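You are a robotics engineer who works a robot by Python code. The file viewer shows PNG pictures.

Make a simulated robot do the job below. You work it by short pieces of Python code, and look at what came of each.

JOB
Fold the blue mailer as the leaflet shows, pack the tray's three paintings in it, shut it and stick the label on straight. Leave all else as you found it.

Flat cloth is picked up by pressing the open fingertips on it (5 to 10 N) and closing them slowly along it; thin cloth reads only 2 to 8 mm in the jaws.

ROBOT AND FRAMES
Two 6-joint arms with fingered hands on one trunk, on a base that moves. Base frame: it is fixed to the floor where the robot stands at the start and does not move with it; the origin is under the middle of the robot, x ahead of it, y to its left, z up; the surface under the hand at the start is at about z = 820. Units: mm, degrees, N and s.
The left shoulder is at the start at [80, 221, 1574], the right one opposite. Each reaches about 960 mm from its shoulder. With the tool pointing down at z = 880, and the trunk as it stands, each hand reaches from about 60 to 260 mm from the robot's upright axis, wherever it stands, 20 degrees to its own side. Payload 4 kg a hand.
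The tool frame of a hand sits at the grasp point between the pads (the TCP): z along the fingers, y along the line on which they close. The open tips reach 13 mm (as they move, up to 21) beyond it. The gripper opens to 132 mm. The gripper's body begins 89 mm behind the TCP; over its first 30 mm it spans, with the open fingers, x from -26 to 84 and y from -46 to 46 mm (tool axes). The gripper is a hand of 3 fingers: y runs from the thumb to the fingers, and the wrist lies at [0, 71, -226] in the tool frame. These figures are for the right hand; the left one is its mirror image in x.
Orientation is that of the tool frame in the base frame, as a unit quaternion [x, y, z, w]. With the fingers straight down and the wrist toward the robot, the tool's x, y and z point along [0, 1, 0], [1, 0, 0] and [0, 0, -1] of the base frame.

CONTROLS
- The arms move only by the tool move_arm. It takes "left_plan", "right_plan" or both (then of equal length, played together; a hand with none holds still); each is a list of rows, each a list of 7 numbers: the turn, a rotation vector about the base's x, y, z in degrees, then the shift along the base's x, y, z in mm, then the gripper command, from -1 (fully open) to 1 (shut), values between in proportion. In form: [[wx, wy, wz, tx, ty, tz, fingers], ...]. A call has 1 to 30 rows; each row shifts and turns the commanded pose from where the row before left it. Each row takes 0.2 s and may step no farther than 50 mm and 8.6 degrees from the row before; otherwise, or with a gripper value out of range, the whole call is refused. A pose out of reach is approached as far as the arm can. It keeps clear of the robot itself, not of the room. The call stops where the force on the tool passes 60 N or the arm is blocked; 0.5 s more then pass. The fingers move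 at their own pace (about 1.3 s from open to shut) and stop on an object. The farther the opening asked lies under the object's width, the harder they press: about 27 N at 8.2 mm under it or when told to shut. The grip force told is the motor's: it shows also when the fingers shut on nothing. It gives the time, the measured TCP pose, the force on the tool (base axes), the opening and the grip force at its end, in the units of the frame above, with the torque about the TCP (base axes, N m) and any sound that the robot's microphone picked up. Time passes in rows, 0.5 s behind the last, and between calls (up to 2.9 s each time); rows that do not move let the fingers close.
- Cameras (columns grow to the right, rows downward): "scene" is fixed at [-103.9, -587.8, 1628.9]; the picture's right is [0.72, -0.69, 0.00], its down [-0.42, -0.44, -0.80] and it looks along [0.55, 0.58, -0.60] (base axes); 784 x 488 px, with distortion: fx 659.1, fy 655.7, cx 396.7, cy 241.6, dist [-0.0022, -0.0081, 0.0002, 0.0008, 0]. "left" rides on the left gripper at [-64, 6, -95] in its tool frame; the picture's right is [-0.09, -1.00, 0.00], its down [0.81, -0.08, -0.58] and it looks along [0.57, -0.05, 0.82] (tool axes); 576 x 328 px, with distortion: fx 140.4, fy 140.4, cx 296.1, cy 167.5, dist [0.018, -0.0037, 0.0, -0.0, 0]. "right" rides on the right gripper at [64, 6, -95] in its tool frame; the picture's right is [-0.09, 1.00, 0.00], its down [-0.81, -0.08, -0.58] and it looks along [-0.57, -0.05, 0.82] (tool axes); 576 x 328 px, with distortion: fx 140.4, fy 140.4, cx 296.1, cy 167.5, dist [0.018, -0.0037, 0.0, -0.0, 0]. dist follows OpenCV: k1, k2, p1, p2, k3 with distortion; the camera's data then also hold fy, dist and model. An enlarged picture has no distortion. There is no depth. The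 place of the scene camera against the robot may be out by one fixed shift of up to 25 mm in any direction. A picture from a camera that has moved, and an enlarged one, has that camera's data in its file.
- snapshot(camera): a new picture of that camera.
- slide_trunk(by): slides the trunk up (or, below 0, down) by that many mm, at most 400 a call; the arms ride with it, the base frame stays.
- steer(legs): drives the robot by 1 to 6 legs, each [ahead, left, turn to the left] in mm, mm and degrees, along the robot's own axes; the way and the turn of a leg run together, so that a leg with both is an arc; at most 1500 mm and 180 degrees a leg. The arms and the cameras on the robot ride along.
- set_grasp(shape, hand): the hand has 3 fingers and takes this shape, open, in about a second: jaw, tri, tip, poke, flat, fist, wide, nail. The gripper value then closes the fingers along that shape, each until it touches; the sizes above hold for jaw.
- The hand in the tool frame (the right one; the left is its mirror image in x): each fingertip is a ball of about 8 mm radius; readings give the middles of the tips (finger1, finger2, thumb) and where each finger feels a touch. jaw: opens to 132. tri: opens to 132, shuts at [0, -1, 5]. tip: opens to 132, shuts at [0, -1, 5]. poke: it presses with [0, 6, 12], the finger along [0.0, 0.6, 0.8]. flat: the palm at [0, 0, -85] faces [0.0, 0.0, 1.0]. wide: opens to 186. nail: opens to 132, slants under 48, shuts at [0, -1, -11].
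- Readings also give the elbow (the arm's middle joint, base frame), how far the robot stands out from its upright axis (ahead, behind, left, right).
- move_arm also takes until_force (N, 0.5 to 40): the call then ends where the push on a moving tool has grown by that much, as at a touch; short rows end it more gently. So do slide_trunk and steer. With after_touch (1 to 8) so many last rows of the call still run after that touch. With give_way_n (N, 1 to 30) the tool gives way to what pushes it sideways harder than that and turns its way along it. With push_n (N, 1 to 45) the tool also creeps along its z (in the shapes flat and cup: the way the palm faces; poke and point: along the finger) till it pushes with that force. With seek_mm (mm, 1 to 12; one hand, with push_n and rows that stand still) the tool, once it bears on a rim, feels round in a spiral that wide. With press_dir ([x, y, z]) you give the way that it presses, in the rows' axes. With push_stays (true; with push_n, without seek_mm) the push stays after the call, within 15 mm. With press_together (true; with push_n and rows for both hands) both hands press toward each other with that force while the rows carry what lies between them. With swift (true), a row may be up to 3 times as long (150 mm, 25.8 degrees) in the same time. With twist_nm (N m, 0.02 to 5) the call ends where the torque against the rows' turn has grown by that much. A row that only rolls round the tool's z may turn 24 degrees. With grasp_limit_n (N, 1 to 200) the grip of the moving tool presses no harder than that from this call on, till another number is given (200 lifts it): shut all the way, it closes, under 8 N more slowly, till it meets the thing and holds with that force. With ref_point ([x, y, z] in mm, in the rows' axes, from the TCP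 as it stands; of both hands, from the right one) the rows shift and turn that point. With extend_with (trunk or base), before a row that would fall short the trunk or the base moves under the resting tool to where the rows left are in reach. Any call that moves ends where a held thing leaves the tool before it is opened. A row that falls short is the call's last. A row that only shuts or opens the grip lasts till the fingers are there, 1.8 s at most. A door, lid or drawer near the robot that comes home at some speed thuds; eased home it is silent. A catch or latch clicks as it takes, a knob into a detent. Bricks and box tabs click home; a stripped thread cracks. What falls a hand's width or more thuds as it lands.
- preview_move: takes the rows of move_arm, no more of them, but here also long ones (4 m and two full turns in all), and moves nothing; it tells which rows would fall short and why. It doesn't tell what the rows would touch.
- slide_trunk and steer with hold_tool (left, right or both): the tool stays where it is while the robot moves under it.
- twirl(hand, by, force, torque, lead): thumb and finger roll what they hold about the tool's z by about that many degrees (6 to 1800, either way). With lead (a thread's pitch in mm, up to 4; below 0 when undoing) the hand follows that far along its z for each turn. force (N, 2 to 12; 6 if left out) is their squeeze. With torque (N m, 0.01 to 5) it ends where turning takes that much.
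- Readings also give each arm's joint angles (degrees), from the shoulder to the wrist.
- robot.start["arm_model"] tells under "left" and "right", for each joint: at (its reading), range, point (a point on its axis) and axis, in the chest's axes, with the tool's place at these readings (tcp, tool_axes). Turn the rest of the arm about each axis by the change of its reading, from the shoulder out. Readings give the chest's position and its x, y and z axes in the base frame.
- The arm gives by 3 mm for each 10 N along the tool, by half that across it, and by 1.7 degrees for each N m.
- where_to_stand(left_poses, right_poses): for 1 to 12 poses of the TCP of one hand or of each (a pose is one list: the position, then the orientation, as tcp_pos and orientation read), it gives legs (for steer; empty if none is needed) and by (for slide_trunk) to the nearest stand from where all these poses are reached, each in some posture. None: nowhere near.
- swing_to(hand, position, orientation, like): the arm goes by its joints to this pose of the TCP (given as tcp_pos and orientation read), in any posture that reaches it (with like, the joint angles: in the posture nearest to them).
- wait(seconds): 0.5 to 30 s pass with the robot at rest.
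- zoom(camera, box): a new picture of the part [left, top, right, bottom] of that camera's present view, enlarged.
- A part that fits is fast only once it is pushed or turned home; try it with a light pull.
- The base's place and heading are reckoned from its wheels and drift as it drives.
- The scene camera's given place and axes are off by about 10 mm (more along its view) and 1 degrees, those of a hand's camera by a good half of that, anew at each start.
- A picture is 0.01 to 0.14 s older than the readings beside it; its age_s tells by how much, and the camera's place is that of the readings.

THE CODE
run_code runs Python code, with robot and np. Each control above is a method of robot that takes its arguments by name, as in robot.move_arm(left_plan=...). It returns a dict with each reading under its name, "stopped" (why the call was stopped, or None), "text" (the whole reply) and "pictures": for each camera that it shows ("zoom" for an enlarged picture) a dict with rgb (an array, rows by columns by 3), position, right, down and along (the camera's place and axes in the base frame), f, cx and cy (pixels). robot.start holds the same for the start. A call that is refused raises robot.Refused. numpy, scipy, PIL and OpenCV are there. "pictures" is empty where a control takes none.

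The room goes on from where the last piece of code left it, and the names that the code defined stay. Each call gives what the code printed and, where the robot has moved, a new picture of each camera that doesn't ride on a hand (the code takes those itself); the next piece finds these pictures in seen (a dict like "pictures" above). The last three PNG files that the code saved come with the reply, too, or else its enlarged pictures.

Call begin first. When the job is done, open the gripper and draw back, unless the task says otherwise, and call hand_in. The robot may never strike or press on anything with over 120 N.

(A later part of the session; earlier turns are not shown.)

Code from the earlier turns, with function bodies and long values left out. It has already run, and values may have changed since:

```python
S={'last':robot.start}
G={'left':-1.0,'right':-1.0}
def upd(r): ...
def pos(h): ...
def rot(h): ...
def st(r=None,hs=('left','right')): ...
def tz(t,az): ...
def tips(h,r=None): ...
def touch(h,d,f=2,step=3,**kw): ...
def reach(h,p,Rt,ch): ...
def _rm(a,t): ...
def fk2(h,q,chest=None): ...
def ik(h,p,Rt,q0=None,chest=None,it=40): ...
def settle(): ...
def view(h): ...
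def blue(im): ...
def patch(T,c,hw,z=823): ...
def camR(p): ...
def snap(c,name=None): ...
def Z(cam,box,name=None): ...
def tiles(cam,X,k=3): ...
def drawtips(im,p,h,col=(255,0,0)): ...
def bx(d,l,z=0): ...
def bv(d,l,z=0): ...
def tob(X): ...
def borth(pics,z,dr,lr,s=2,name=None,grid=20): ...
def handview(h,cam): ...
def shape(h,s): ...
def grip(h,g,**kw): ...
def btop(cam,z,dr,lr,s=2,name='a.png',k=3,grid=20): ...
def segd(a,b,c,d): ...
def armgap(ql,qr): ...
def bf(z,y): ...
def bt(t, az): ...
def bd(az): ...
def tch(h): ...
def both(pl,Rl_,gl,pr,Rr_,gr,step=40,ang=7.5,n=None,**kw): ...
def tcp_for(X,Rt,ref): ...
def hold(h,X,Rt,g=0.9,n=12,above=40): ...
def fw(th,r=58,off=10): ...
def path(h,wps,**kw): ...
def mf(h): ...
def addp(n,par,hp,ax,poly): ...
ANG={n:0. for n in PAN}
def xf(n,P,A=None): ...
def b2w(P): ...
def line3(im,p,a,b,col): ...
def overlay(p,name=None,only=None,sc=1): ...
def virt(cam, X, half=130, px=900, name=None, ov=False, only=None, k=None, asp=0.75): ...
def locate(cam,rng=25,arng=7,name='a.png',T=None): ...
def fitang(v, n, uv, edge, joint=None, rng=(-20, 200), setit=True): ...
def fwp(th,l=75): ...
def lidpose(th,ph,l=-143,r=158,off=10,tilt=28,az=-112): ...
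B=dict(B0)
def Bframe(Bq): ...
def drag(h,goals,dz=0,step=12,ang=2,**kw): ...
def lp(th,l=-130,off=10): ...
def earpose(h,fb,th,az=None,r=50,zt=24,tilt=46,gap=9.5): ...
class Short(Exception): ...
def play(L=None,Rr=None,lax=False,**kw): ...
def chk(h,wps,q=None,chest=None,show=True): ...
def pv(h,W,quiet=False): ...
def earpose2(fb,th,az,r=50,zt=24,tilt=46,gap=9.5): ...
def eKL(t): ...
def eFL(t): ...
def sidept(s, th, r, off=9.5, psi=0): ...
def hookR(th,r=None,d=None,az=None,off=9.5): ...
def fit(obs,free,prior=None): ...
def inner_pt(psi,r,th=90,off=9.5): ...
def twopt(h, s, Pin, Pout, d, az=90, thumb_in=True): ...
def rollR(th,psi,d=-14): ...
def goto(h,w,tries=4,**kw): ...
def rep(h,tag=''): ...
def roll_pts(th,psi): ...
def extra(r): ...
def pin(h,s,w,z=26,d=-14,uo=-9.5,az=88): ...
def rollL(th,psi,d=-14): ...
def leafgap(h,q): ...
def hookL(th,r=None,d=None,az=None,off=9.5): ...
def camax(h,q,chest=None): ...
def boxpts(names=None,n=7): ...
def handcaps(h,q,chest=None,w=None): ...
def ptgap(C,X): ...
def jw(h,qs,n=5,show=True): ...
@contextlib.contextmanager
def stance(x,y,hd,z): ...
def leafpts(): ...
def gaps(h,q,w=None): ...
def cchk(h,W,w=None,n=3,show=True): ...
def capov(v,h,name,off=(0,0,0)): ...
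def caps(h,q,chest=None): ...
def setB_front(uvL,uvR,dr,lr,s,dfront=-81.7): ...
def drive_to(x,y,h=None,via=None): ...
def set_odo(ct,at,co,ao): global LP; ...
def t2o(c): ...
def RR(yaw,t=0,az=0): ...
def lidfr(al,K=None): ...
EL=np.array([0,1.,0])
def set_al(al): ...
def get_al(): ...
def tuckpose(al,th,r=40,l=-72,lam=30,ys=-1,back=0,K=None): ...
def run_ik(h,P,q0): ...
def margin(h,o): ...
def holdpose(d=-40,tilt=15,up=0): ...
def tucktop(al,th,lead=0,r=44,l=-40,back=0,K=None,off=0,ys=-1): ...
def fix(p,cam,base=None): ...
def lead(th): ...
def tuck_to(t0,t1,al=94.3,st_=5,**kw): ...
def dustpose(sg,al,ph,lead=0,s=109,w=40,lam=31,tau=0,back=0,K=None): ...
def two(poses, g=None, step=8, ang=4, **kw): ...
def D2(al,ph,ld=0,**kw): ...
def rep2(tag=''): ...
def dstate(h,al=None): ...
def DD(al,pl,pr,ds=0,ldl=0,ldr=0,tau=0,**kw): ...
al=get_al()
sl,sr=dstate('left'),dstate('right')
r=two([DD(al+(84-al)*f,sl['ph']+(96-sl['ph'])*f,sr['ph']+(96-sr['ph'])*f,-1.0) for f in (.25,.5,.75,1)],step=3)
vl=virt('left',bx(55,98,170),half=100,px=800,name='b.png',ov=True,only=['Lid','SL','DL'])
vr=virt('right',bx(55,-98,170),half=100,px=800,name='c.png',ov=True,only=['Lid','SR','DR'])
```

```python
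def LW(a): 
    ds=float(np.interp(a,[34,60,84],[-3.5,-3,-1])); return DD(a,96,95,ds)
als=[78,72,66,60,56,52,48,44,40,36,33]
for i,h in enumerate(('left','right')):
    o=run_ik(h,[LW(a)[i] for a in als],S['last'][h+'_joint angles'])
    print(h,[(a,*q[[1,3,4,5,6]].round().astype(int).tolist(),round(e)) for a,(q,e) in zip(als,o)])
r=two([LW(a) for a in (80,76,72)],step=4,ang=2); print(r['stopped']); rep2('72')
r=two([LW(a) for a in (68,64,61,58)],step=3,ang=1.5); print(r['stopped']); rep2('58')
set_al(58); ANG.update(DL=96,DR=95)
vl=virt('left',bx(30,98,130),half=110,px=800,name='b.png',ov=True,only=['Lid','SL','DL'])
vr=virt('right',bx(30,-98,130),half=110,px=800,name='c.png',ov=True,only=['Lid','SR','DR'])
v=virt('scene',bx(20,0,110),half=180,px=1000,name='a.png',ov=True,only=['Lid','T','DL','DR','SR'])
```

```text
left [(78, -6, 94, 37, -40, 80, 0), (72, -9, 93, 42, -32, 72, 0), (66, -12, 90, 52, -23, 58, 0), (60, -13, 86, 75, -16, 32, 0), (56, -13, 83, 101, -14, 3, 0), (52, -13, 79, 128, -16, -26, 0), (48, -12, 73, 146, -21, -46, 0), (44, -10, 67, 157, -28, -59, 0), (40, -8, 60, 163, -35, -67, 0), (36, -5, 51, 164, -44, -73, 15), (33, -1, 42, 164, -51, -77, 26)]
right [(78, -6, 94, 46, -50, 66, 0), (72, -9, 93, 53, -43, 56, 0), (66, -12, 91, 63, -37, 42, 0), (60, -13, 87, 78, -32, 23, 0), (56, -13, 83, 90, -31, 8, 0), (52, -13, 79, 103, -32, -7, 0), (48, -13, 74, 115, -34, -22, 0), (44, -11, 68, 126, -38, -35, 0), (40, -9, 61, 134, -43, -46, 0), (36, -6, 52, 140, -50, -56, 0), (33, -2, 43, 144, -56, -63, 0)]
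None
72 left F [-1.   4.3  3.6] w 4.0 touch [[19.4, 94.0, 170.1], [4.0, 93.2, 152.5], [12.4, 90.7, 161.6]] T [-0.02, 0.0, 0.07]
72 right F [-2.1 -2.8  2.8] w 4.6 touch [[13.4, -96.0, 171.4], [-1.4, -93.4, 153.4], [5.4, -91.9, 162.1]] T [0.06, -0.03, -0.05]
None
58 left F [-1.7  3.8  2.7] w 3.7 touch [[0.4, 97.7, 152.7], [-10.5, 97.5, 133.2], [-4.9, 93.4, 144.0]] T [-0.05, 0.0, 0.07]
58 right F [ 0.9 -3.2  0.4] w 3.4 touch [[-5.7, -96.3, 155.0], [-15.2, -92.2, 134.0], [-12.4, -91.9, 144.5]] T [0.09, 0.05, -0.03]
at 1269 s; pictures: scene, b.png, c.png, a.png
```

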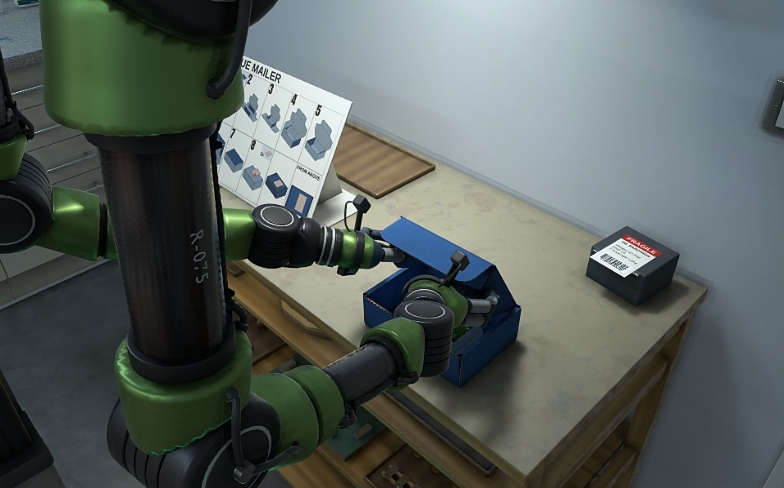

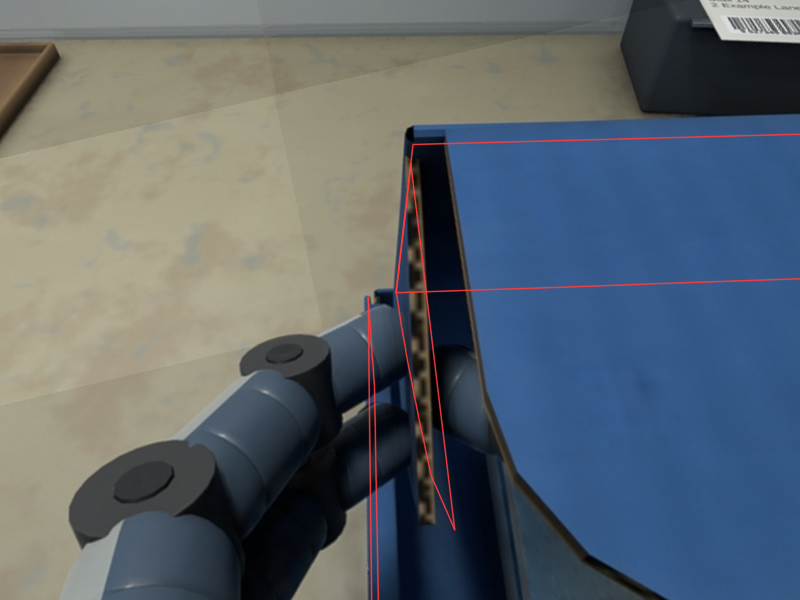

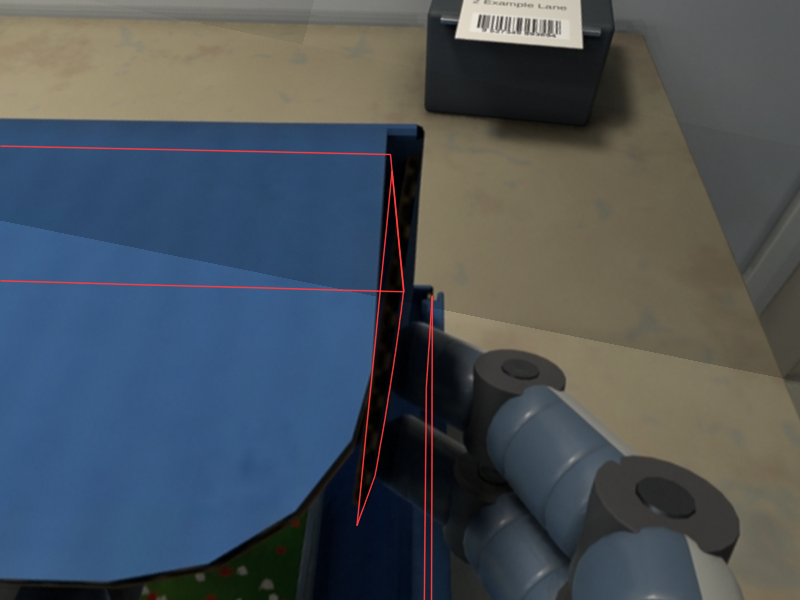

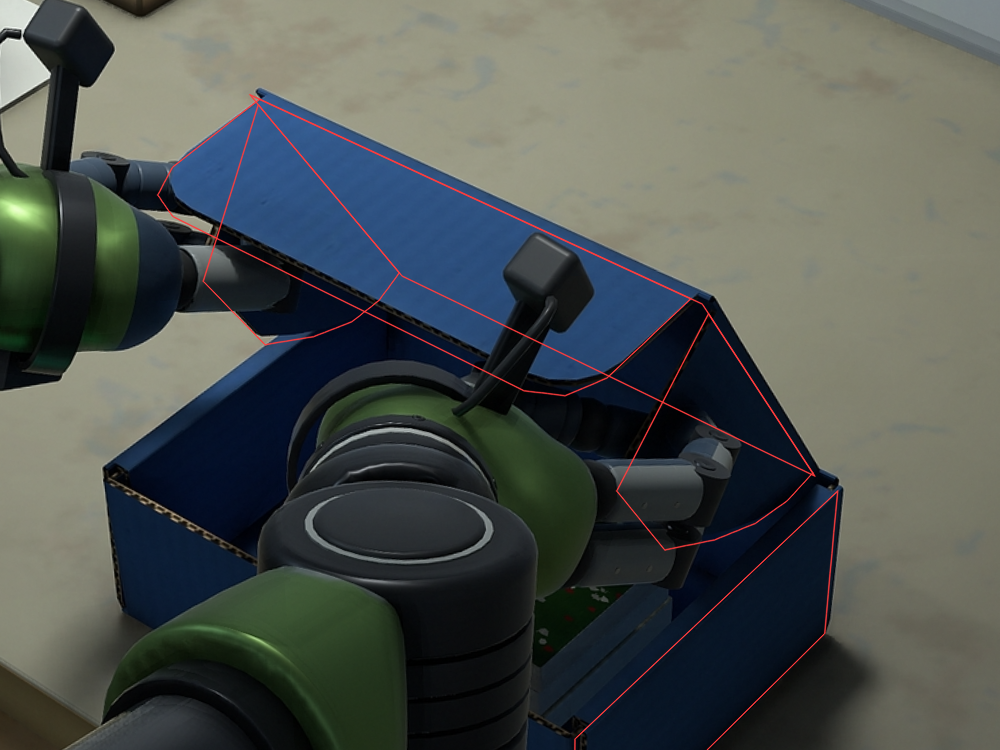

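```python
def LW(a):
    ds=float(np.interp(a,[34,60,84],[-3,-2.5,-1])); ta=float(np.interp(a,[46,58],[-7,-3]))
    return (dustpose(1,a,100,-4,s=sl['s']-ds,w=sl['w'],tau=ta),dustpose(-1,a,94,1,s=sr['s']-ds,w=sr['w']))
als=[57,52,48,44,40,36,33,30]
for i,h in enumerate(('left','right')):
    o=run_ik(h,[LW(a)[i] for a in als],S['last'][h+'_joint angles'])
    print(h,[(a,*q[[1,3,4,5,6]].round().astype(int).tolist(),round(e)) for a,(q,e) in zip(als,o)])
r=two([LW(58)],step=1,ang=1); rep2('58')
r=two([LW(a) for a in (55,52,49,46)],step=2.5,ang=1.2); print(r['stopped']); rep2('46')
set_al(48); ANG.update(DL=96,DR=96)
vl=virt('left',bx(20,98,110),half=110,px=800,name='b.png')
vr=virt('right',bx(20,-98,110),half=110,px=800,name='c.png')
v=virt('scene',bx(20,0,100),half=180,px=1000,name='a.png',ov=True,only=['Lid','T','DL','DR','SR'])
```

```text
left [(57, -13, 83, 96, -20, 9, 0), (52, -13, 78, 117, -25, -16, 0), (48, -12, 73, 128, -30, -30, 0), (44, -10, 66, 136, -36, -42, 0), (40, -8, 59, 143, -42, -52, 0), (36, -5, 50, 149, -49, -61, 0), (33, -1, 42, 152, -55, -67, 0), (30, 4, 29, 155, -64, -73, 0)]
right [(57, -13, 84, 87, -31, 12, 0), (52, -13, 79, 103, -31, -7, 0), (48, -13, 74, 115, -34, -22, 0), (44, -11, 68, 126, -38, -35, 0), (40, -9, 61, 134, -43, -46, 0), (36, -6, 52, 140, -50, -56, 0), (33, -2, 43, 144, -56, -63, 0), (30, 3, 30, 147, -64, -70, 0)]
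58 left F [ 0.4  5.9 -0.9] w 3.8 touch [[-0.7, 93.0, 152.0], [-11.4, 90.7, 132.1], [-7.6, 89.7, 144.2]] T [-0.1, 0.04, 0.14]
58 right F [-0.8 -4.7  1.4] w 4.0 touch [[-5.9, -95.2, 155.2], [-15.0, -92.5, 134.9], [-11.5, -90.9, 144.0]] T [0.09, 0.0, -0.11]
None
46 left F [ 0.7  4.7 -0.9] w 3.3 touch [[-16.0, 92.7, 134.3], [-23.3, 93.3, 112.5], [-22.0, 89.5, 125.3]] T [-0.09, 0.05, 0.1]
46 right F [-1.4 -4.2  2.6] w 4.1 touch [[-22.4, -95.7, 132.5], [-26.7, -91.9, 109.9], [-25.2, -91.4, 121.4]] T [0.12, -0.01, -0.06]
at 1275 s; pictures: scene, b.png, c.png, a.png
```

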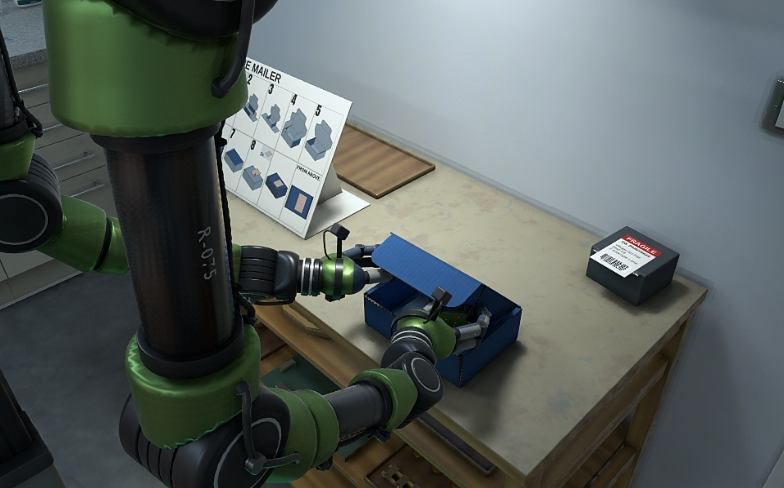

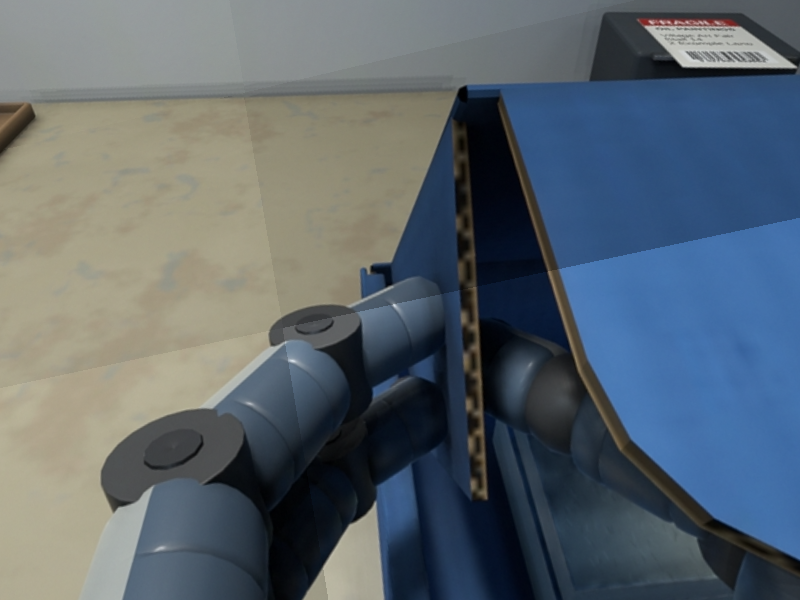

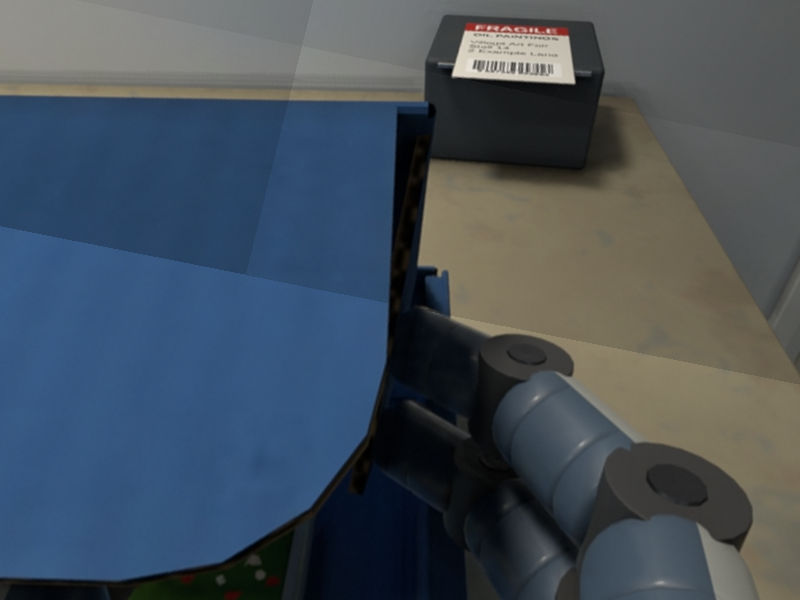

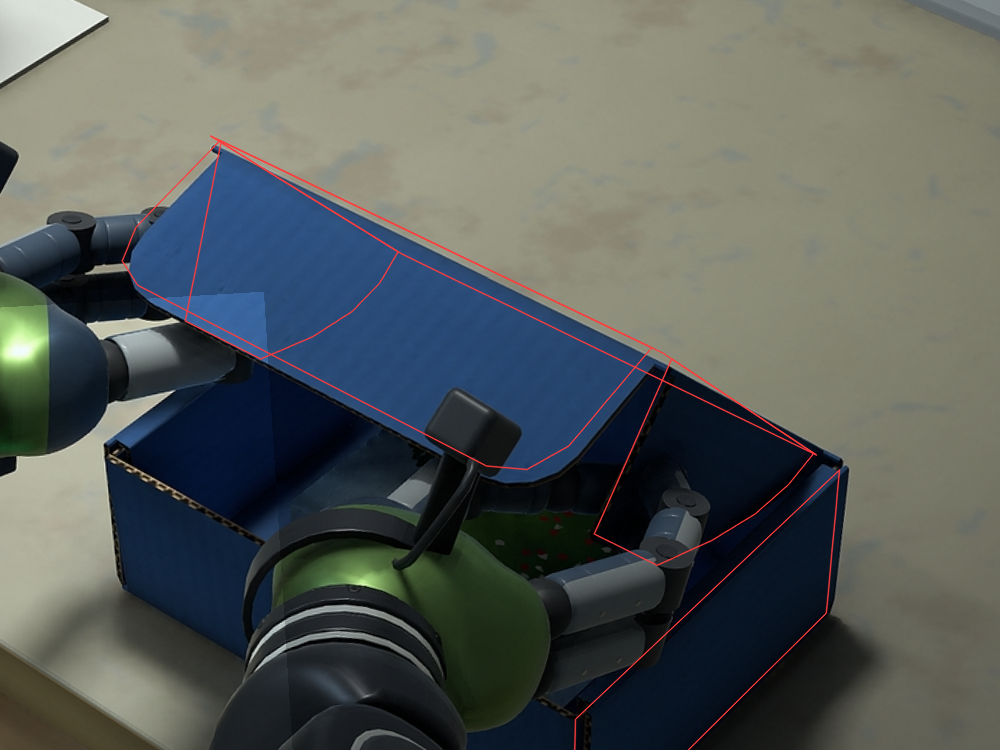

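```python
r=two([LW(a) for a in (43,40,37,35)],step=2.5,ang=1.2); print(r['stopped']); rep2('35')
print(tips('left')-np.r_[B['c'],820],tips('right')-np.r_[B['c'],820])
set_al(34)
vl=virt('left',bx(10,98,95),half=110,px=800,name='b.png')
vr=virt('right',bx(10,-98,95),half=110,px=800,name='c.png')
v=virt('scene',bx(0,0,90),half=180,px=1000,name='a.png')
```

```text
None
35 left F [ 1.1  5.  -0.9] w 3.6 touch [[-25.2, 93.9, 115.0], [-27.8, 92.5, 91.5], [-28.9, 89.9, 104.7]] T [-0.12, 0.06, 0.1]
35 right F [-0.6 -4.9  1.7] w 3.8 touch [[-32.9, -95.1, 113.8], [-33.6, -91.4, 91.3], [-35.7, -89.8, 100.6]] T [0.14, 0.0, -0.07]
[[-24.3  98.7 115.3]
 [-25.7  98.9  91.2]
 [-27.9  84.  103.8]] [[-33.6 -99.6 113.3]
 [-34.4 -97.5  89.1]
 [-33.6 -84.  102.7]]
at 1278 s; pictures: scene, b.png, c.png, a.png
```

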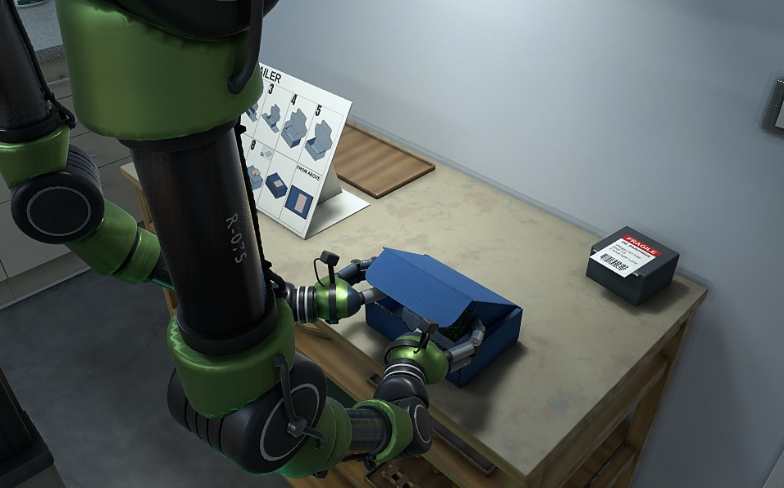

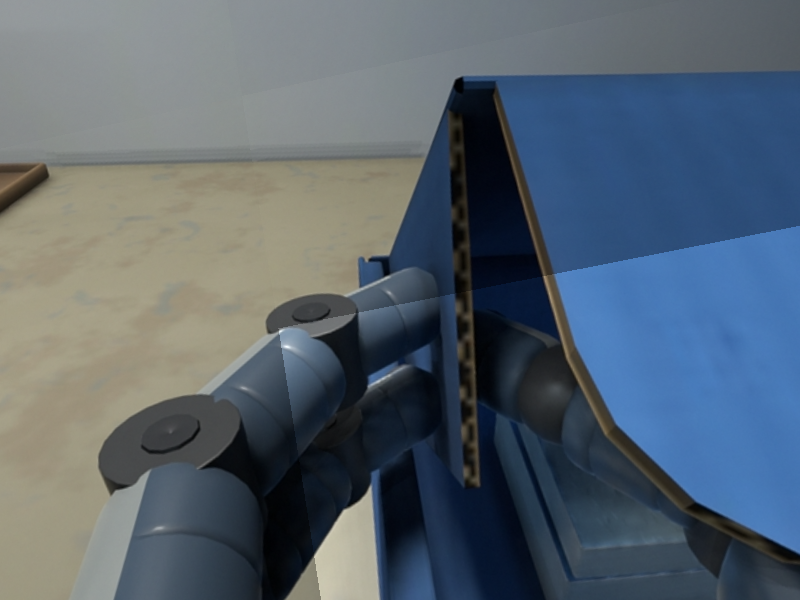

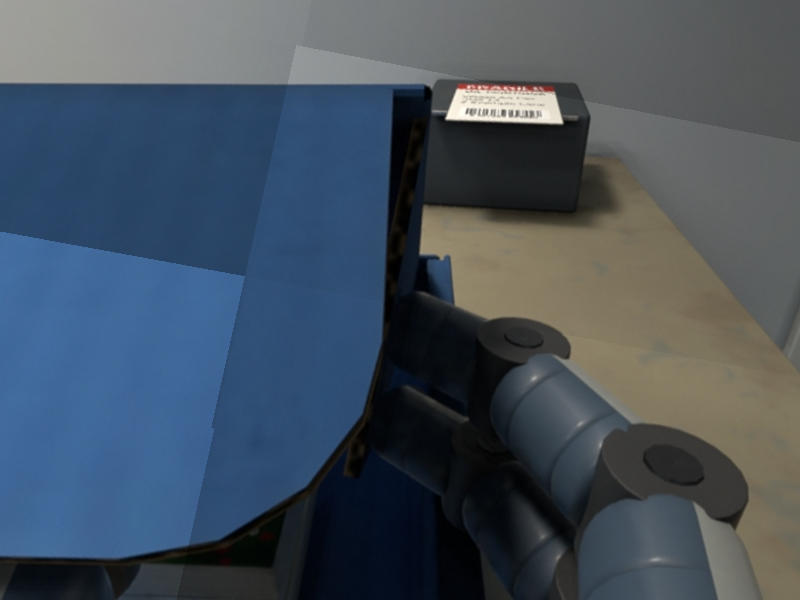

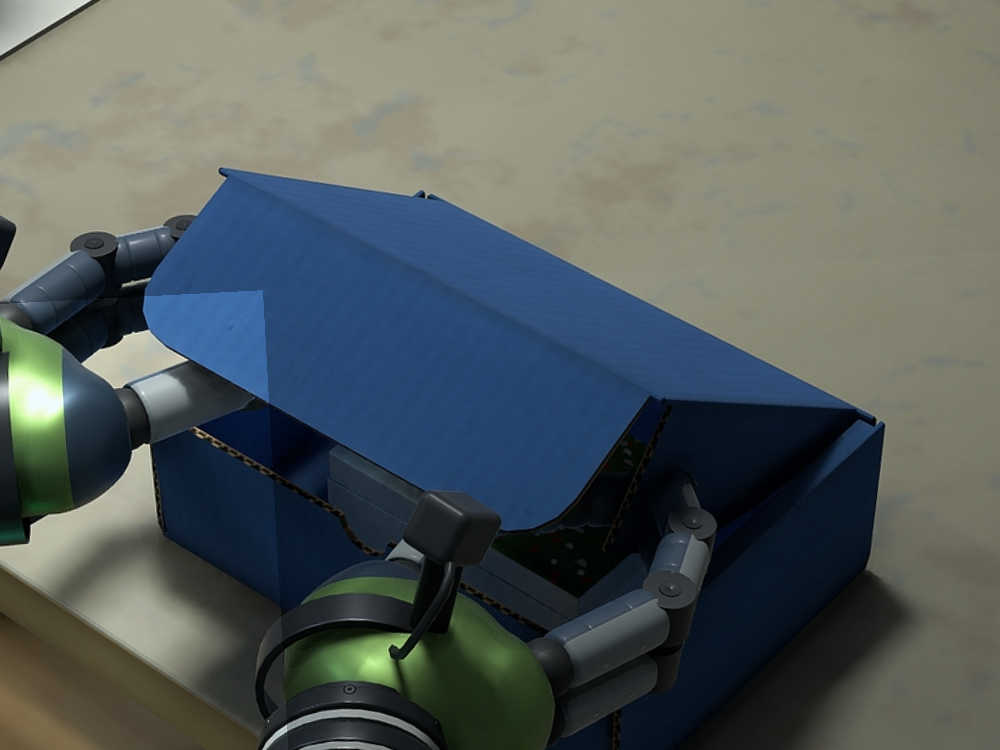

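```python
play(L=[[0]*6+[0.62]]*3,Rr=[[0]*6+[0.62]]*3); rep2('open')
v=virt('scene',bx(0,0,90),half=180,px=1000,name='a.png')
vl=virt('left',bx(10,98,95),half=110,px=800,name='b.png')
vr=virt('right',bx(10,-98,95),half=110,px=800,name='c.png')
```

```text
open left F [0.1 0.1 0.2] w 26.6 touch None T [0.03, -0.01, 0.01]
open right F [ 0.3 -0.   0.1] w 24.9 touch None T [0.04, 0.03, 0.0]
at 1281 s; pictures: scene, a.png, b.png, c.png
```

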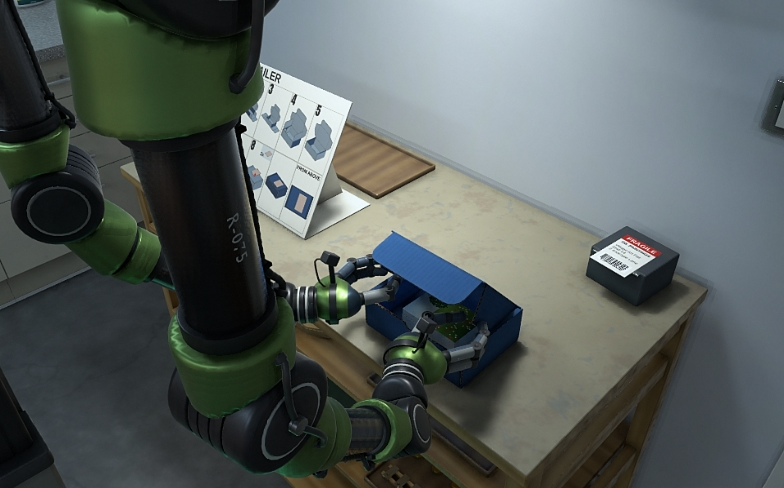

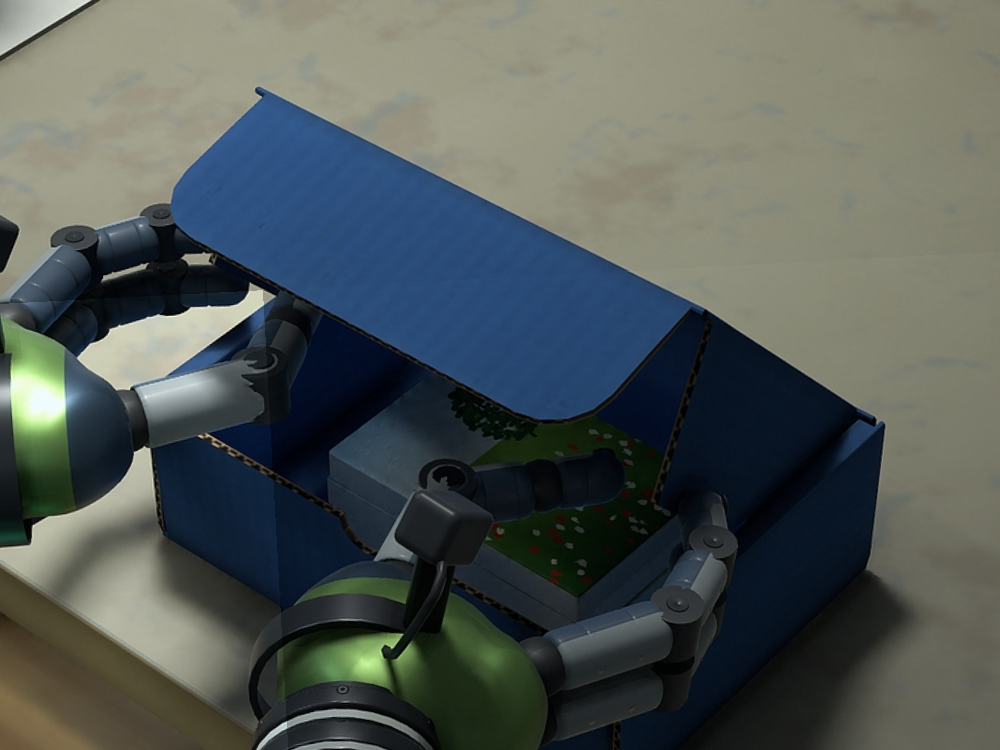

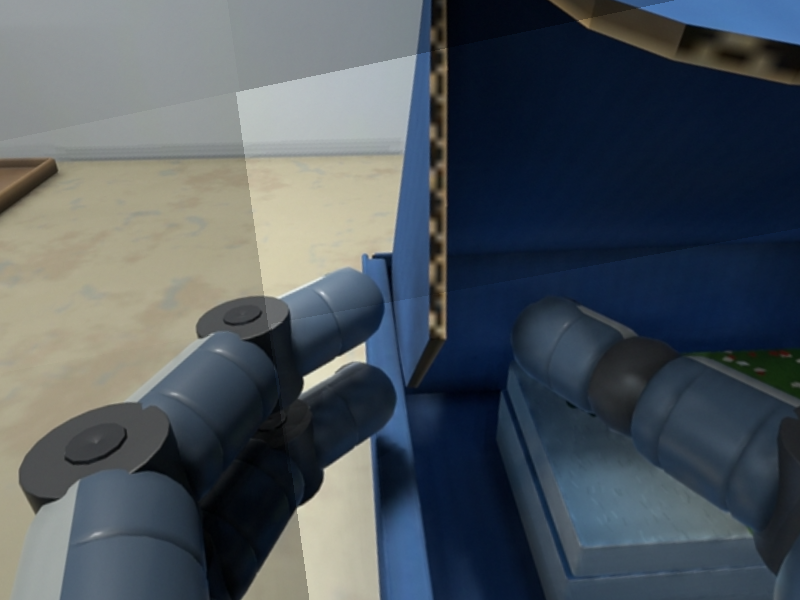

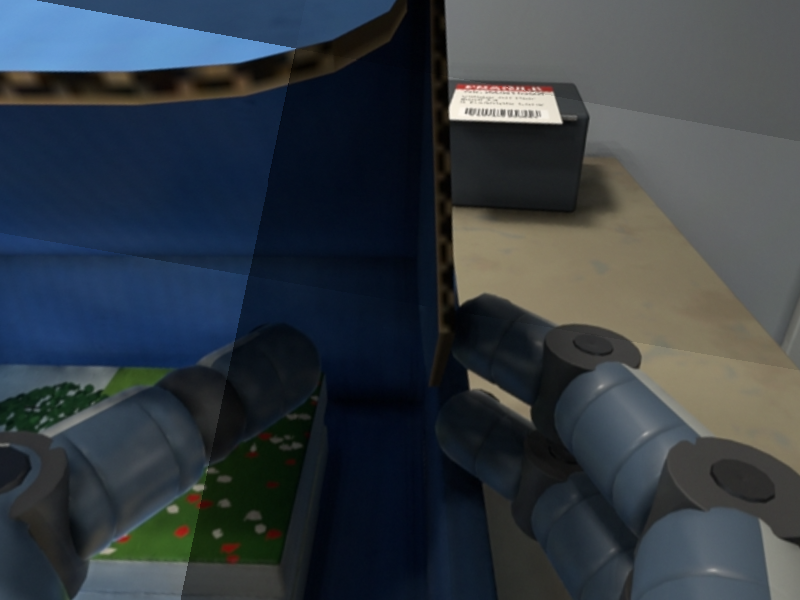

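```python
set_al(50); ANG.update(DL=90,DR=90)
fit([(v,'Lid',(299.5,-97.5),(704,312)),(v,'Lid',(299.5,97.5),(259,90)),(v,'K',(148,-106),(874,419)),(v,'SR',(79,-180.5,0),(885,425)),(v,'SR',(79,-109,0),(866,570)),(v,'SL',(-79,109,0),(160,533)),(v,'F',(-148,10),(343,512))],['x','y','a','Lid']); print(get_al())
fitang(v,'T',(380,345),[(364.5,-75),(364.5,75)])
upd(robot.wait(seconds=2))
v3=virt('scene',bx(0,0,90),half=180,px=1000,name='a.png',ov=True,only=['Lid','T','DL','DR','SR','F'])
```

```text
{'x': 502.7, 'y': -41.8, 'a': -1.1, 'Lid': 46.7} res [0.7 0.8 1.9 0.3 1.9 1.8 1.4]
46.842593065925556
T [(0.2, 62.5), (0.5, 64.0), (0.0, 113.5)]
at 1283 s; pictures: scene, a.png
```

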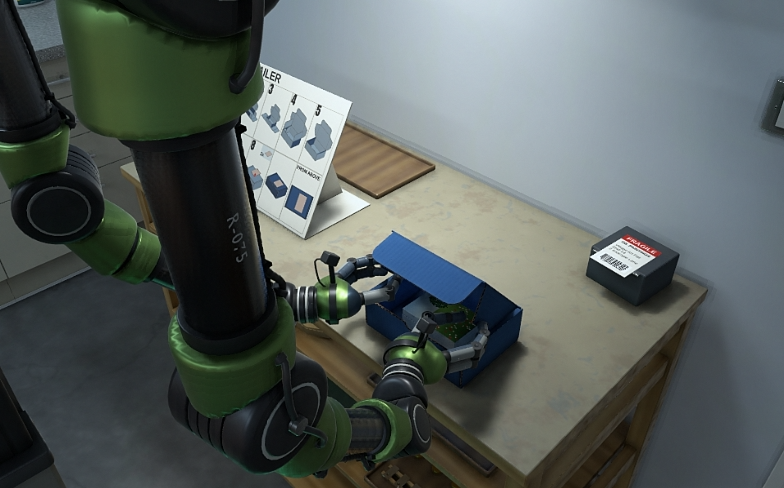

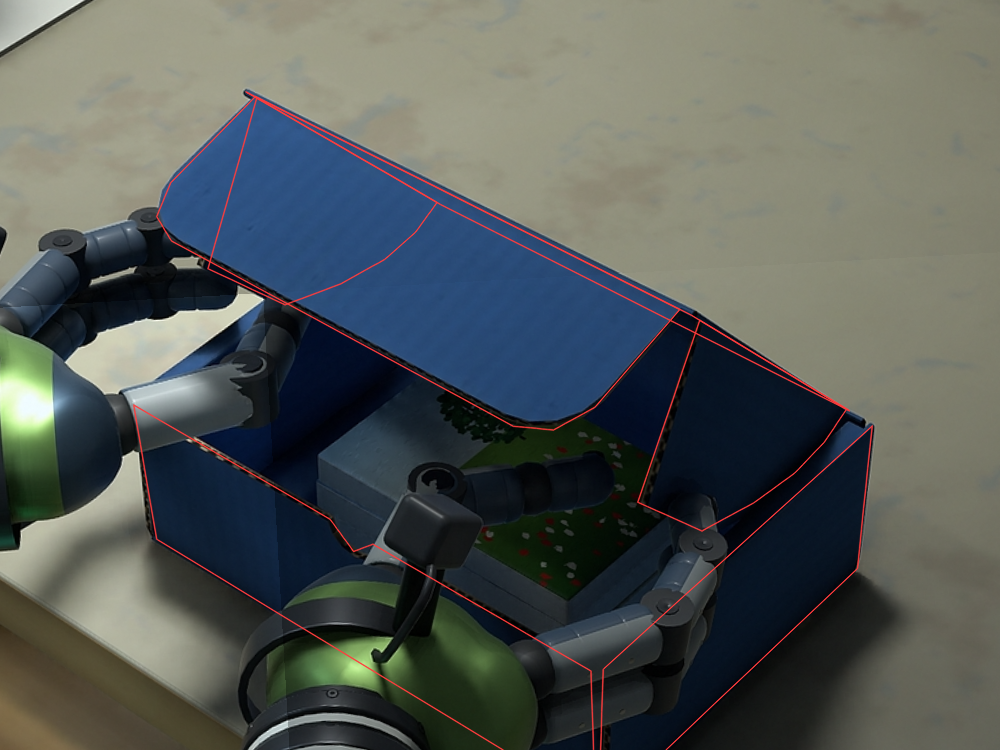

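```python
def backpose(up=0,dd=0):
    Rt=bf(bt(6,180),bd(90-5.5)); return tcp_for(bx(91.5+dd,-40,52+up),Rt,(0,-58,5)),Rt
def closer(al,th,r=34,l=0,w=44,off=0,K=None,rb=10.0):
    H,u,n=lidfr(al,K); f=np.radians(th); rd=u*np.cos(f)+n*np.sin(f); o=u*np.sin(f)-n*np.cos(f); C=H+u*151.5+EL*l
    Pt=C+rd*r+o*rb; D=w+17; dn=(Pt-C)@n+rb; du=np.sqrt(D*D-dn*dn); Pf=C+u*((Pt-C)@u-du)-n*rb
    y=(Pf-Pt)/D; z=np.cross(EL,y); z*=np.sign(z@n)
    M=(Pf+Pt)/2+y*0.5
    return bx(*(M-z*(4.5+off))),bf(z,y)
ret={h:[(pos(h)-rot(h).apply([0,0,75]),rot(h),G[h],None)] for h in ('left','right')}
for h,sg in (('left',1),('right',-1)):
    p=ret[h][0][0]; ret[h].append((p+bv(-5,sg*70,20),rot(h),G[h],None)); ret[h].append((p+bv(10,sg*110,150),rot(h),G[h],None))
    _=cchk(h,ret[h],w=26,n=2); print(pv(h,ret[h]))
ob=run_ik('left',[backpose(120,10),backpose(0,10),backpose()],[-5,20,0,70,40,-80,100]); print([(q.round().tolist(),round(e)) for q,e in ob]); print(bx(0,0))
seqC=[(47,63),(40,75),(34,92),(29,101),(18,101),(10,97)]
oc=run_ik('right',[closer(47,63,off=40)]+[closer(a,t) for a,t in seqC],[-20,5,0,90,0,-90,20])
for q,e in oc: print(q.round().tolist(),round(e),armgap(ob[-1][0],q))
for a,t in seqC: p,Rt=closer(a,t); print(a,t,tob(p).round(),np.degrees(np.arccos(-Rt.apply([0,0,1])[2])).round(),tob(p+Rt.apply([0,-31,4])).round(),tob(p+Rt.apply([0,30,5])).round())
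```

```text
[432.  54. 926.] [-20.  -9.   0.  54. 152. -50. -65.] 0.0 ((270, 'f'), (13, 'f'), 508)
[395.  57. 929.] [-25. -14.   0.  58. 158. -49. -69.] 0.0 ((286, 'f'), (23, 'f'), 545)
[393.  92. 939.] [-13. -18.   0.  63. 142. -52. -58.] 0.0 ((263, 'f'), (45, 'th'), 547)
[391. 127. 949.] [  2. -20.   0.  67. 126. -58. -47.] 0.0 ((243, 'f'), (65, 'th'), 549)
[ 399.  147. 1014.] [ 10. -27.   0.  86. 113. -58. -31.] 0.0 ((248, 'f'), (75, 'th'), 541)
[ 407.  167. 1079.] [ 17. -30.   0. 100. 102. -61. -17.] 0.0 ((254, 'f'), (122, 'th'), 533)
every row is in reach
True
[ 423. -128.  924.] [-14. -11.   0.  55. 144. -50. -60.] 0.0 ((443, 'th'), (8, 'f'), 519)
[ 386. -127.  927.] [-17. -16.   0.  60. 148. -49. -63.] 0.0 ((454, 'th'), (27, 'f'), 556)
[ 383. -162.  937.] [ -3. -18.   0.  64. 132. -54. -52.] 0.0 ((489, 'th'), (45, 'th'), 559)
[ 380. -197.  947.] [ 11. -20.   0.  68. 117. -62. -43.] 0.0 ((525, 'th'), (61, 'th'), 562)
[ 387. -217. 1012.] [ 18. -25.   0.  86. 106. -62. -28.] 0.0 ((553, 'th'), (67, 'th'), 555)
[ 394. -237. 1077.] [ 23. -28.   0. 100.  98. -65. -14.] 0.0 ((582, 'th'), (114, 'th'), 548)
right hand would fall short: row 7, 8 (row 7: the arm would meet the robot's body; short by 23.0 mm and 0.0 degrees; the last pose is in reach with the trunk moved by -750.0 mm; with extend_with the robot looks for a place from which the rows are in reach)
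False
[([-13.0, 54.0, 0.0, 12.0, 44.0, -70.0, 85.0], 2), ([-13.0, 49.0, 0.0, 12.0, 48.0, -58.0, 76.0], 214), ([-14.0, 49.0, 0.0, 12.0, 48.0, -59.0, 75.0], 224)]
[502.7 -41.8 820. ]
[-20.0, 41.0, 0.0, 45.0, 19.0, -115.0, 25.0] 114 (-19, 'wrist', 'cam')
[-20.0, 42.0, 0.0, 35.0, 17.0, -115.0, 22.0] 62 (-35, 'wrist', 'wrist')
[-22.0, 27.0, 0.0, 60.0, 15.0, -115.0, 25.0] 51 (0, 'cuff3', 'wrist')
[-25.0, 19.0, 0.0, 71.0, 11.0, -115.0, 25.0] 0 (22, 'cuff3', 'wrist')
[-26.0, 15.0, 0.0, 75.0, 9.0, -109.0, 25.0] 0 (38, 'fore', 'wrist')
[-29.0, 7.0, 0.0, 79.0, 5.0, -96.0, 27.0] 0 (77, 'cuff2', 'wrist')
[-31.0, 3.0, 0.0, 80.0, 1.0, -85.0, 29.0] 0 (109, 'cuff2', 'wrist')
47 63 [-26.   0. 182.] 11.0 [-57.  -0. 184.] [  2.   0. 171.]
40 75 [-37.   0. 164.] 1.0 [-68.   0. 159.] [ -7.  -0. 159.]
34 92 [-41.  -0. 145.] 13.0 [-71.  -0. 134.] [-11.   0. 146.]
29 101 [-43.  -0. 131.] 19.0 [-71.  -0. 117.] [-13.   0. 136.]
18 101 [-52.   0. 106.] 30.0 [-77.   0.  87.] [-24.   0. 117.]
10 97 [-58.  -0.  88.] 37.0 [-80.   0.  66.] [-31.  -0. 102.]
at 1283 s; pictures: scene
```

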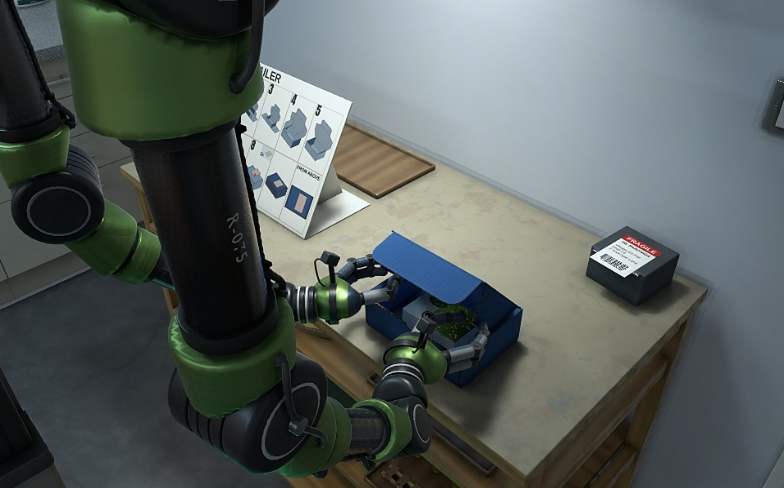

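```python
def closer(al,th,r=34,l=0,w=44,off=0,K=None,rb=10.0,extra=0):
    H,u,n=lidfr(al,K); f=np.radians(th); rd=u*np.cos(f)+n*np.sin(f); o=u*np.sin(f)-n*np.cos(f); C=H+u*151.5+EL*l
    Pf=C+rd*r+o*rb; D=w+17; dn=(Pf-C)@n+rb; du=np.sqrt(D*D-dn*dn); Pt=C+u*((Pf-C)@u-du)-n*rb
    y=(Pf-Pt)/D; z=np.cross(EL,y); z*=np.sign(z@n)
    M=(Pf+Pt)/2+y*0.5
    return bx(*(M-z*(4.5+off))),bf(z,y)
cp=S['last']['chest position']; hd=S['last']['robot x, y, heading'][2]
for zc in (1400,1440,1480):
  with stance(cp[0],cp[1],hd,zc):
    ob=run_ik('left',[backpose(120,10),backpose(0,10),backpose()],[-5,20,0,70,40,-80,100]); print(zc,[(q.round().astype(int).tolist(),round(e)) for q,e in ob])
    oc=run_ik('right',[closer(47,63,off=40,l=-10)]+[closer(a,t,l=-10) for a,t in seqC]+[closer(3,92,l=-10)],[-20,5,0,90,-20,-70,-160])
    for q,e in oc: print('  ',q.round().astype(int).tolist(),round(e),armgap(ob[-1][0],q))
```

```text
1400 [([-13, 44, 0, 63, 42, -101, 112], 0), ([-13, 44, 0, 43, 41, -86, 99], 0), ([-13, 41, 0, 48, 41, -87, 101], 0)]
   [-24, 25, 0, 107, -11, -104, -163] 0 (53, 'wrist', 'palm')
   [-25, 21, 0, 106, -11, -99, -162] 0 (46, 'cuff3', 'palm')
   [-28, 11, 0, 114, -17, -87, -159] 0 (60, 'fore', 'palm')
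   [-31, 3, 0, 118, -24, -73, -154] 0 (41, 'elbow', 'wrist')
   [-33, -2, 0, 118, -29, -64, -149] 0 (37, 'elbow', 'wrist')
   [-37, -10, 0, 116, -44, -50, -134] 0 (59, 'elbow', 'wrist')
   [-40, -14, 0, 112, -61, -43, -118] 0 (89, 'elbow', 'wrist')
   [-42, -16, 0, 108, -77, -41, -101] 0 (104, 'elbow', 'wrist')
1440 [([-13, 43, 0, 58, 41, -96, 108], 0), ([-13, 48, 0, 29, 42, -78, 92], 0), ([-13, 44, 0, 36, 42, -81, 95], 0)]
   [-24, 22, 0, 104, -11, -99, -162] 0 (50, 'cuff3', 'palm')
   [-25, 18, 0, 102, -11, -94, -161] 0 (45, 'cuff3', 'palm')
   [-28, 8, 0, 110, -17, -81, -157] 0 (50, 'elbow', 'wrist')
   [-31, 0, 0, 113, -25, -67, -151] 0 (39, 'elbow', 'wrist')
   [-33, -4, 0, 113, -31, -59, -145] 0 (48, 'elbow', 'wrist')
   [-37, -10, 0, 110, -49, -46, -128] 0 (90, 'elbow', 'wrist')
   [-40, -14, 0, 106, -67, -41, -109] 0 (111, 'elbow', 'wrist')
   [-42, -15, 0, 100, -85, -40, -91] 0 (134, 'elbow', 'wrist')
1480 [([-13, 43, 0, 51, 41, -92, 104], 0), ([-13, 52, 0, 13, 44, -69, 84], 12), ([-13, 52, 0, 12, 45, -69, 84], 3)]
   [-24, 19, 0, 101, -11, -93, -161] 0 (44, 'cuff3', 'palm')
   [-25, 16, 0, 98, -11, -87, -159] 0 (42, 'cuff2', 'wrist')
   [-28, 6, 0, 106, -17, -75, -155] 0 (43, 'cuff', 'wrist')
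   [-31, -1, 0, 108, -26, -61, -148] 0 (68, 'cuff', 'wrist')
   [-33, -5, 0, 107, -34, -53, -141] 0 (93, 'cuff', 'wrist')
   [-37, -10, 0, 104, -54, -42, -120] 0 (131, 'palm', 'palm')
   [-40, -13, 0, 98, -75, -38, -99] 0 (147, 'palm', 'palm')
   [-42, -13, 0, 92, -93, -40, -81] 0 (161, 'palm', 'palm')
at 1283 s; pictures: none, as the robot has not moved
```

```python
r=two([(ret['left'][0][:2],ret['right'][0][:2])],step=10); rep2()
r=two([(ret['left'][1][:2],ret['right'][1][:2])],step=20)
st()
def backpose(up=0,dd=0):
    Rt=bf(bt(6,180),bd(90-7)); return tcp_for(bx(91.5+dd,-22,52+up),Rt,(0,-48.5,4)),Rt
WL=jw('left',[[6,-8,0,88,100,-65,0],[3,8,0,98,55,-88,70]],n=4)
WR=jw('right',[[14,-10,0,90,85,-65,-70],[8,0,0,108,20,-75,-130]],n=4)
print(pv('left',WL),pv('right',WR))
```

```text
left F [-0.2  0.1 -0.3] w 26.6 touch None T [0.0, 0.01, 0.02]
 right F [-0.2  0.1  0.1] w 24.9 touch None T [-0.01, -0.03, 0.01]
left [393.3 128.2 949.1] y [0.08, 0.99, -0.09] z [0.99, -0.08, -0.06] F [-0.7, 0.1, -0.3] w 26.6 g 0.1 J [1.5, -20.6, 0.0, 67.9, 126.6, -57.8, -47.5]
right [ 381.1 -197.4  949.6] y [-0.05, -1.0, -0.07] z [1.0, -0.05, -0.07] F [0.0, -0.6, -0.2] w 24.7 g 0.1 J [11.7, -20.0, 0.0, 68.6, 116.6, -62.1, -42.2]
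t 1287.6 stopped None []
[436. 110. 990.] [ 1.  -0.2 -0. ] (224, 'tips') (23, 'th')
[ 476.   98. 1030.] [ 1.  -0.2 -0. ] (225, 'tips') (27, 'th')
[ 510.   89. 1069.] [ 0.9 -0.3 -0.1] (227, 'tips') (64, 'th')
[ 540.   85. 1107.] [ 0.9 -0.4 -0.1] (228, 'tips') (99, 'palm')
[ 548.   59. 1107.] [ 0.8 -0.5 -0.2] (240, 'wrist') (105, 'palm')
[ 554.   51. 1102.] [ 0.7 -0.5 -0.5] (231, 'wrist') (103, 'f')
[ 557.   61. 1097.] [ 0.6 -0.4 -0.7] (227, 'wrist') (103, 'f')
[ 559.   88. 1099.] [ 0.5 -0.3 -0.8] (219, 'tips') (110, 'th')
[ 418. -193. 1007.] [1.  0.  0.1] (514, 'tips') (29, 'th')
[ 449. -185. 1062.] [0.9 0.2 0.3] (508, 'tips') (37, 'th')
[ 470. -177. 1113.] [0.9 0.3 0.4] (506, 'tips') (63, 'th')
[ 485. -168. 1157.] [0.8 0.4 0.5] (506, 'tips') (90, 'th')
[ 478. -127. 1158.] [0.6 0.7 0.3] (487, 'tips') (85, 'th')
[ 470. -109. 1139.] [0.4 0.9 0.1] (489, 'tips') (77, 'th')
[ 466. -123. 1114.] [ 0.2  0.9 -0.3] (505, 'tips') (81, 'th')
[ 468. -167. 1098.] [ 0.1  0.7 -0.7] (533, 'tips') (80, 'th')
every row is in reach
every row is in reach
True True
at 1288 s; pictures: scene
```

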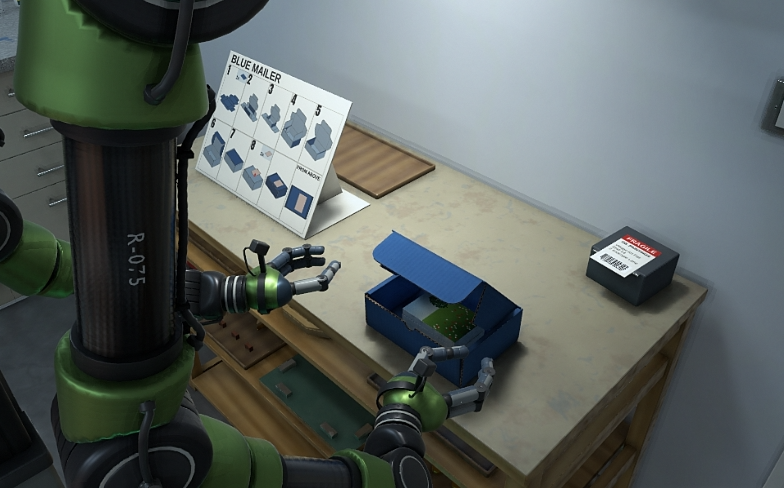

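```python
WL=jw('left',[[14,-10,0,88,100,-65,0],[8,8,0,100,52,-90,75]],n=4,show=False)
WR=jw('right',[[24,-10,0,90,85,-65,-70],[14,2,0,112,10,-80,-140]],n=4,show=False)
a=cchk('left',WL,w=26,n=1,show=False); b=cchk('right',WR,w=26,n=1,show=False)
print(min(x[1][1] for x in a),min(x[1][0] for x in a),min(x[1][1] for x in b),WL[-1][0],WR[-1][0])
if pv('left',WL) and pv('right',WR) and min(x[1][1][0] for x in a+b)>35:
    for i in (0,4): path('left',WL[i:i+4],step=35,ang=7)
    for i in (0,4): path('right',WR[i:i+4],step=35,ang=7)
    upd(robot.slide_trunk(by=1462-S['last']['chest position'][2])); settle(); st()
    g=1-80/66
    W=[(backpose(150,25)[0]+bv(0,60,0),backpose()[1],g,None),(*backpose(90,20),g,None),(*backpose(0,14),g,None)]
    _=cchk('left',W,w=80,n=2); print(pv('left',W))
```

```text
(34, 'th') (175, 'f') (38, 'th') [ 560.3  143.4 1100.5] [ 462.1 -259.5 1106.2]
every row is in reach
every row is in reach
at 1288 s; pictures: scene
```

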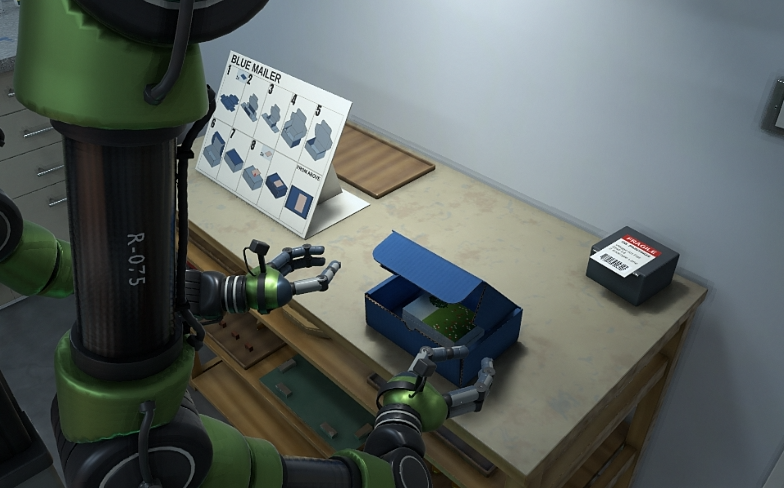

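```python
for i in (0,4): path('left',WL[i:i+4],step=35,ang=7)
for i in (0,4): path('right',WR[i:i+4],step=35,ang=7)
upd(robot.slide_trunk(by=1462-S['last']['chest position'][2])); settle(); st()
g=1-80/66
W=[(backpose(130,25)[0]+bv(0,80,0),backpose()[1],g,None),(*backpose(90,20),g,None),(*backpose(0,14),g,None)]
_=cchk('left',W,w=80,n=2); print(pv('left',W))
```

```text
left [562.  141.5 981. ] y [0.16, 0.98, -0.12] z [0.47, -0.18, -0.86] F [-0.2, -0.1, 0.1] w 26.6 g 0.0 J [7.8, 7.4, 0.0, 101.4, 51.8, -90.0, 76.1]
right [ 459.  -257.   987.2] y [-0.72, 0.64, 0.27] z [0.15, 0.53, -0.83] F [0.3, 0.0, -0.1] w 24.7 g 0.1 J [14.0, 0.8, 0.0, 113.8, 10.0, -80.4, -139.9]
t 1305.0 stopped None []
[595. 102. 993.] [  0.  24.   0.  85.  45. -98.  92.] 0.0 ((149, 'wrist'), (60, 'th'), 293)
[ 627.   62. 1005.] [  -5.   43.    0.   56.   42. -101.  100.] 0.0 ((183, 'wrist'), (90, 'th'), 228)
[624.  22. 985.] [ -8.  43.   0.  52.  41. -96. 100.] 0.0 ((209, 'wrist'), (75, 'th'), 231)
[621. -18. 965.] [-12.  45.   0.  45.  41. -90.  99.] 0.0 ((239, 'wrist'), (59, 'th'), 234)
[618. -18. 920.] [-12.  47.   0.  34.  42. -83.  93.] 0.0 ((228, 'wrist'), (26, 'f'), 237)
[615. -18. 875.] [-12.  55.   0.  12.  44. -71.  83.] 4.8 ((225, 'wrist'), (19, 'f'), 239)
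every row is in reach
True
at 1305 s; pictures: scene
```

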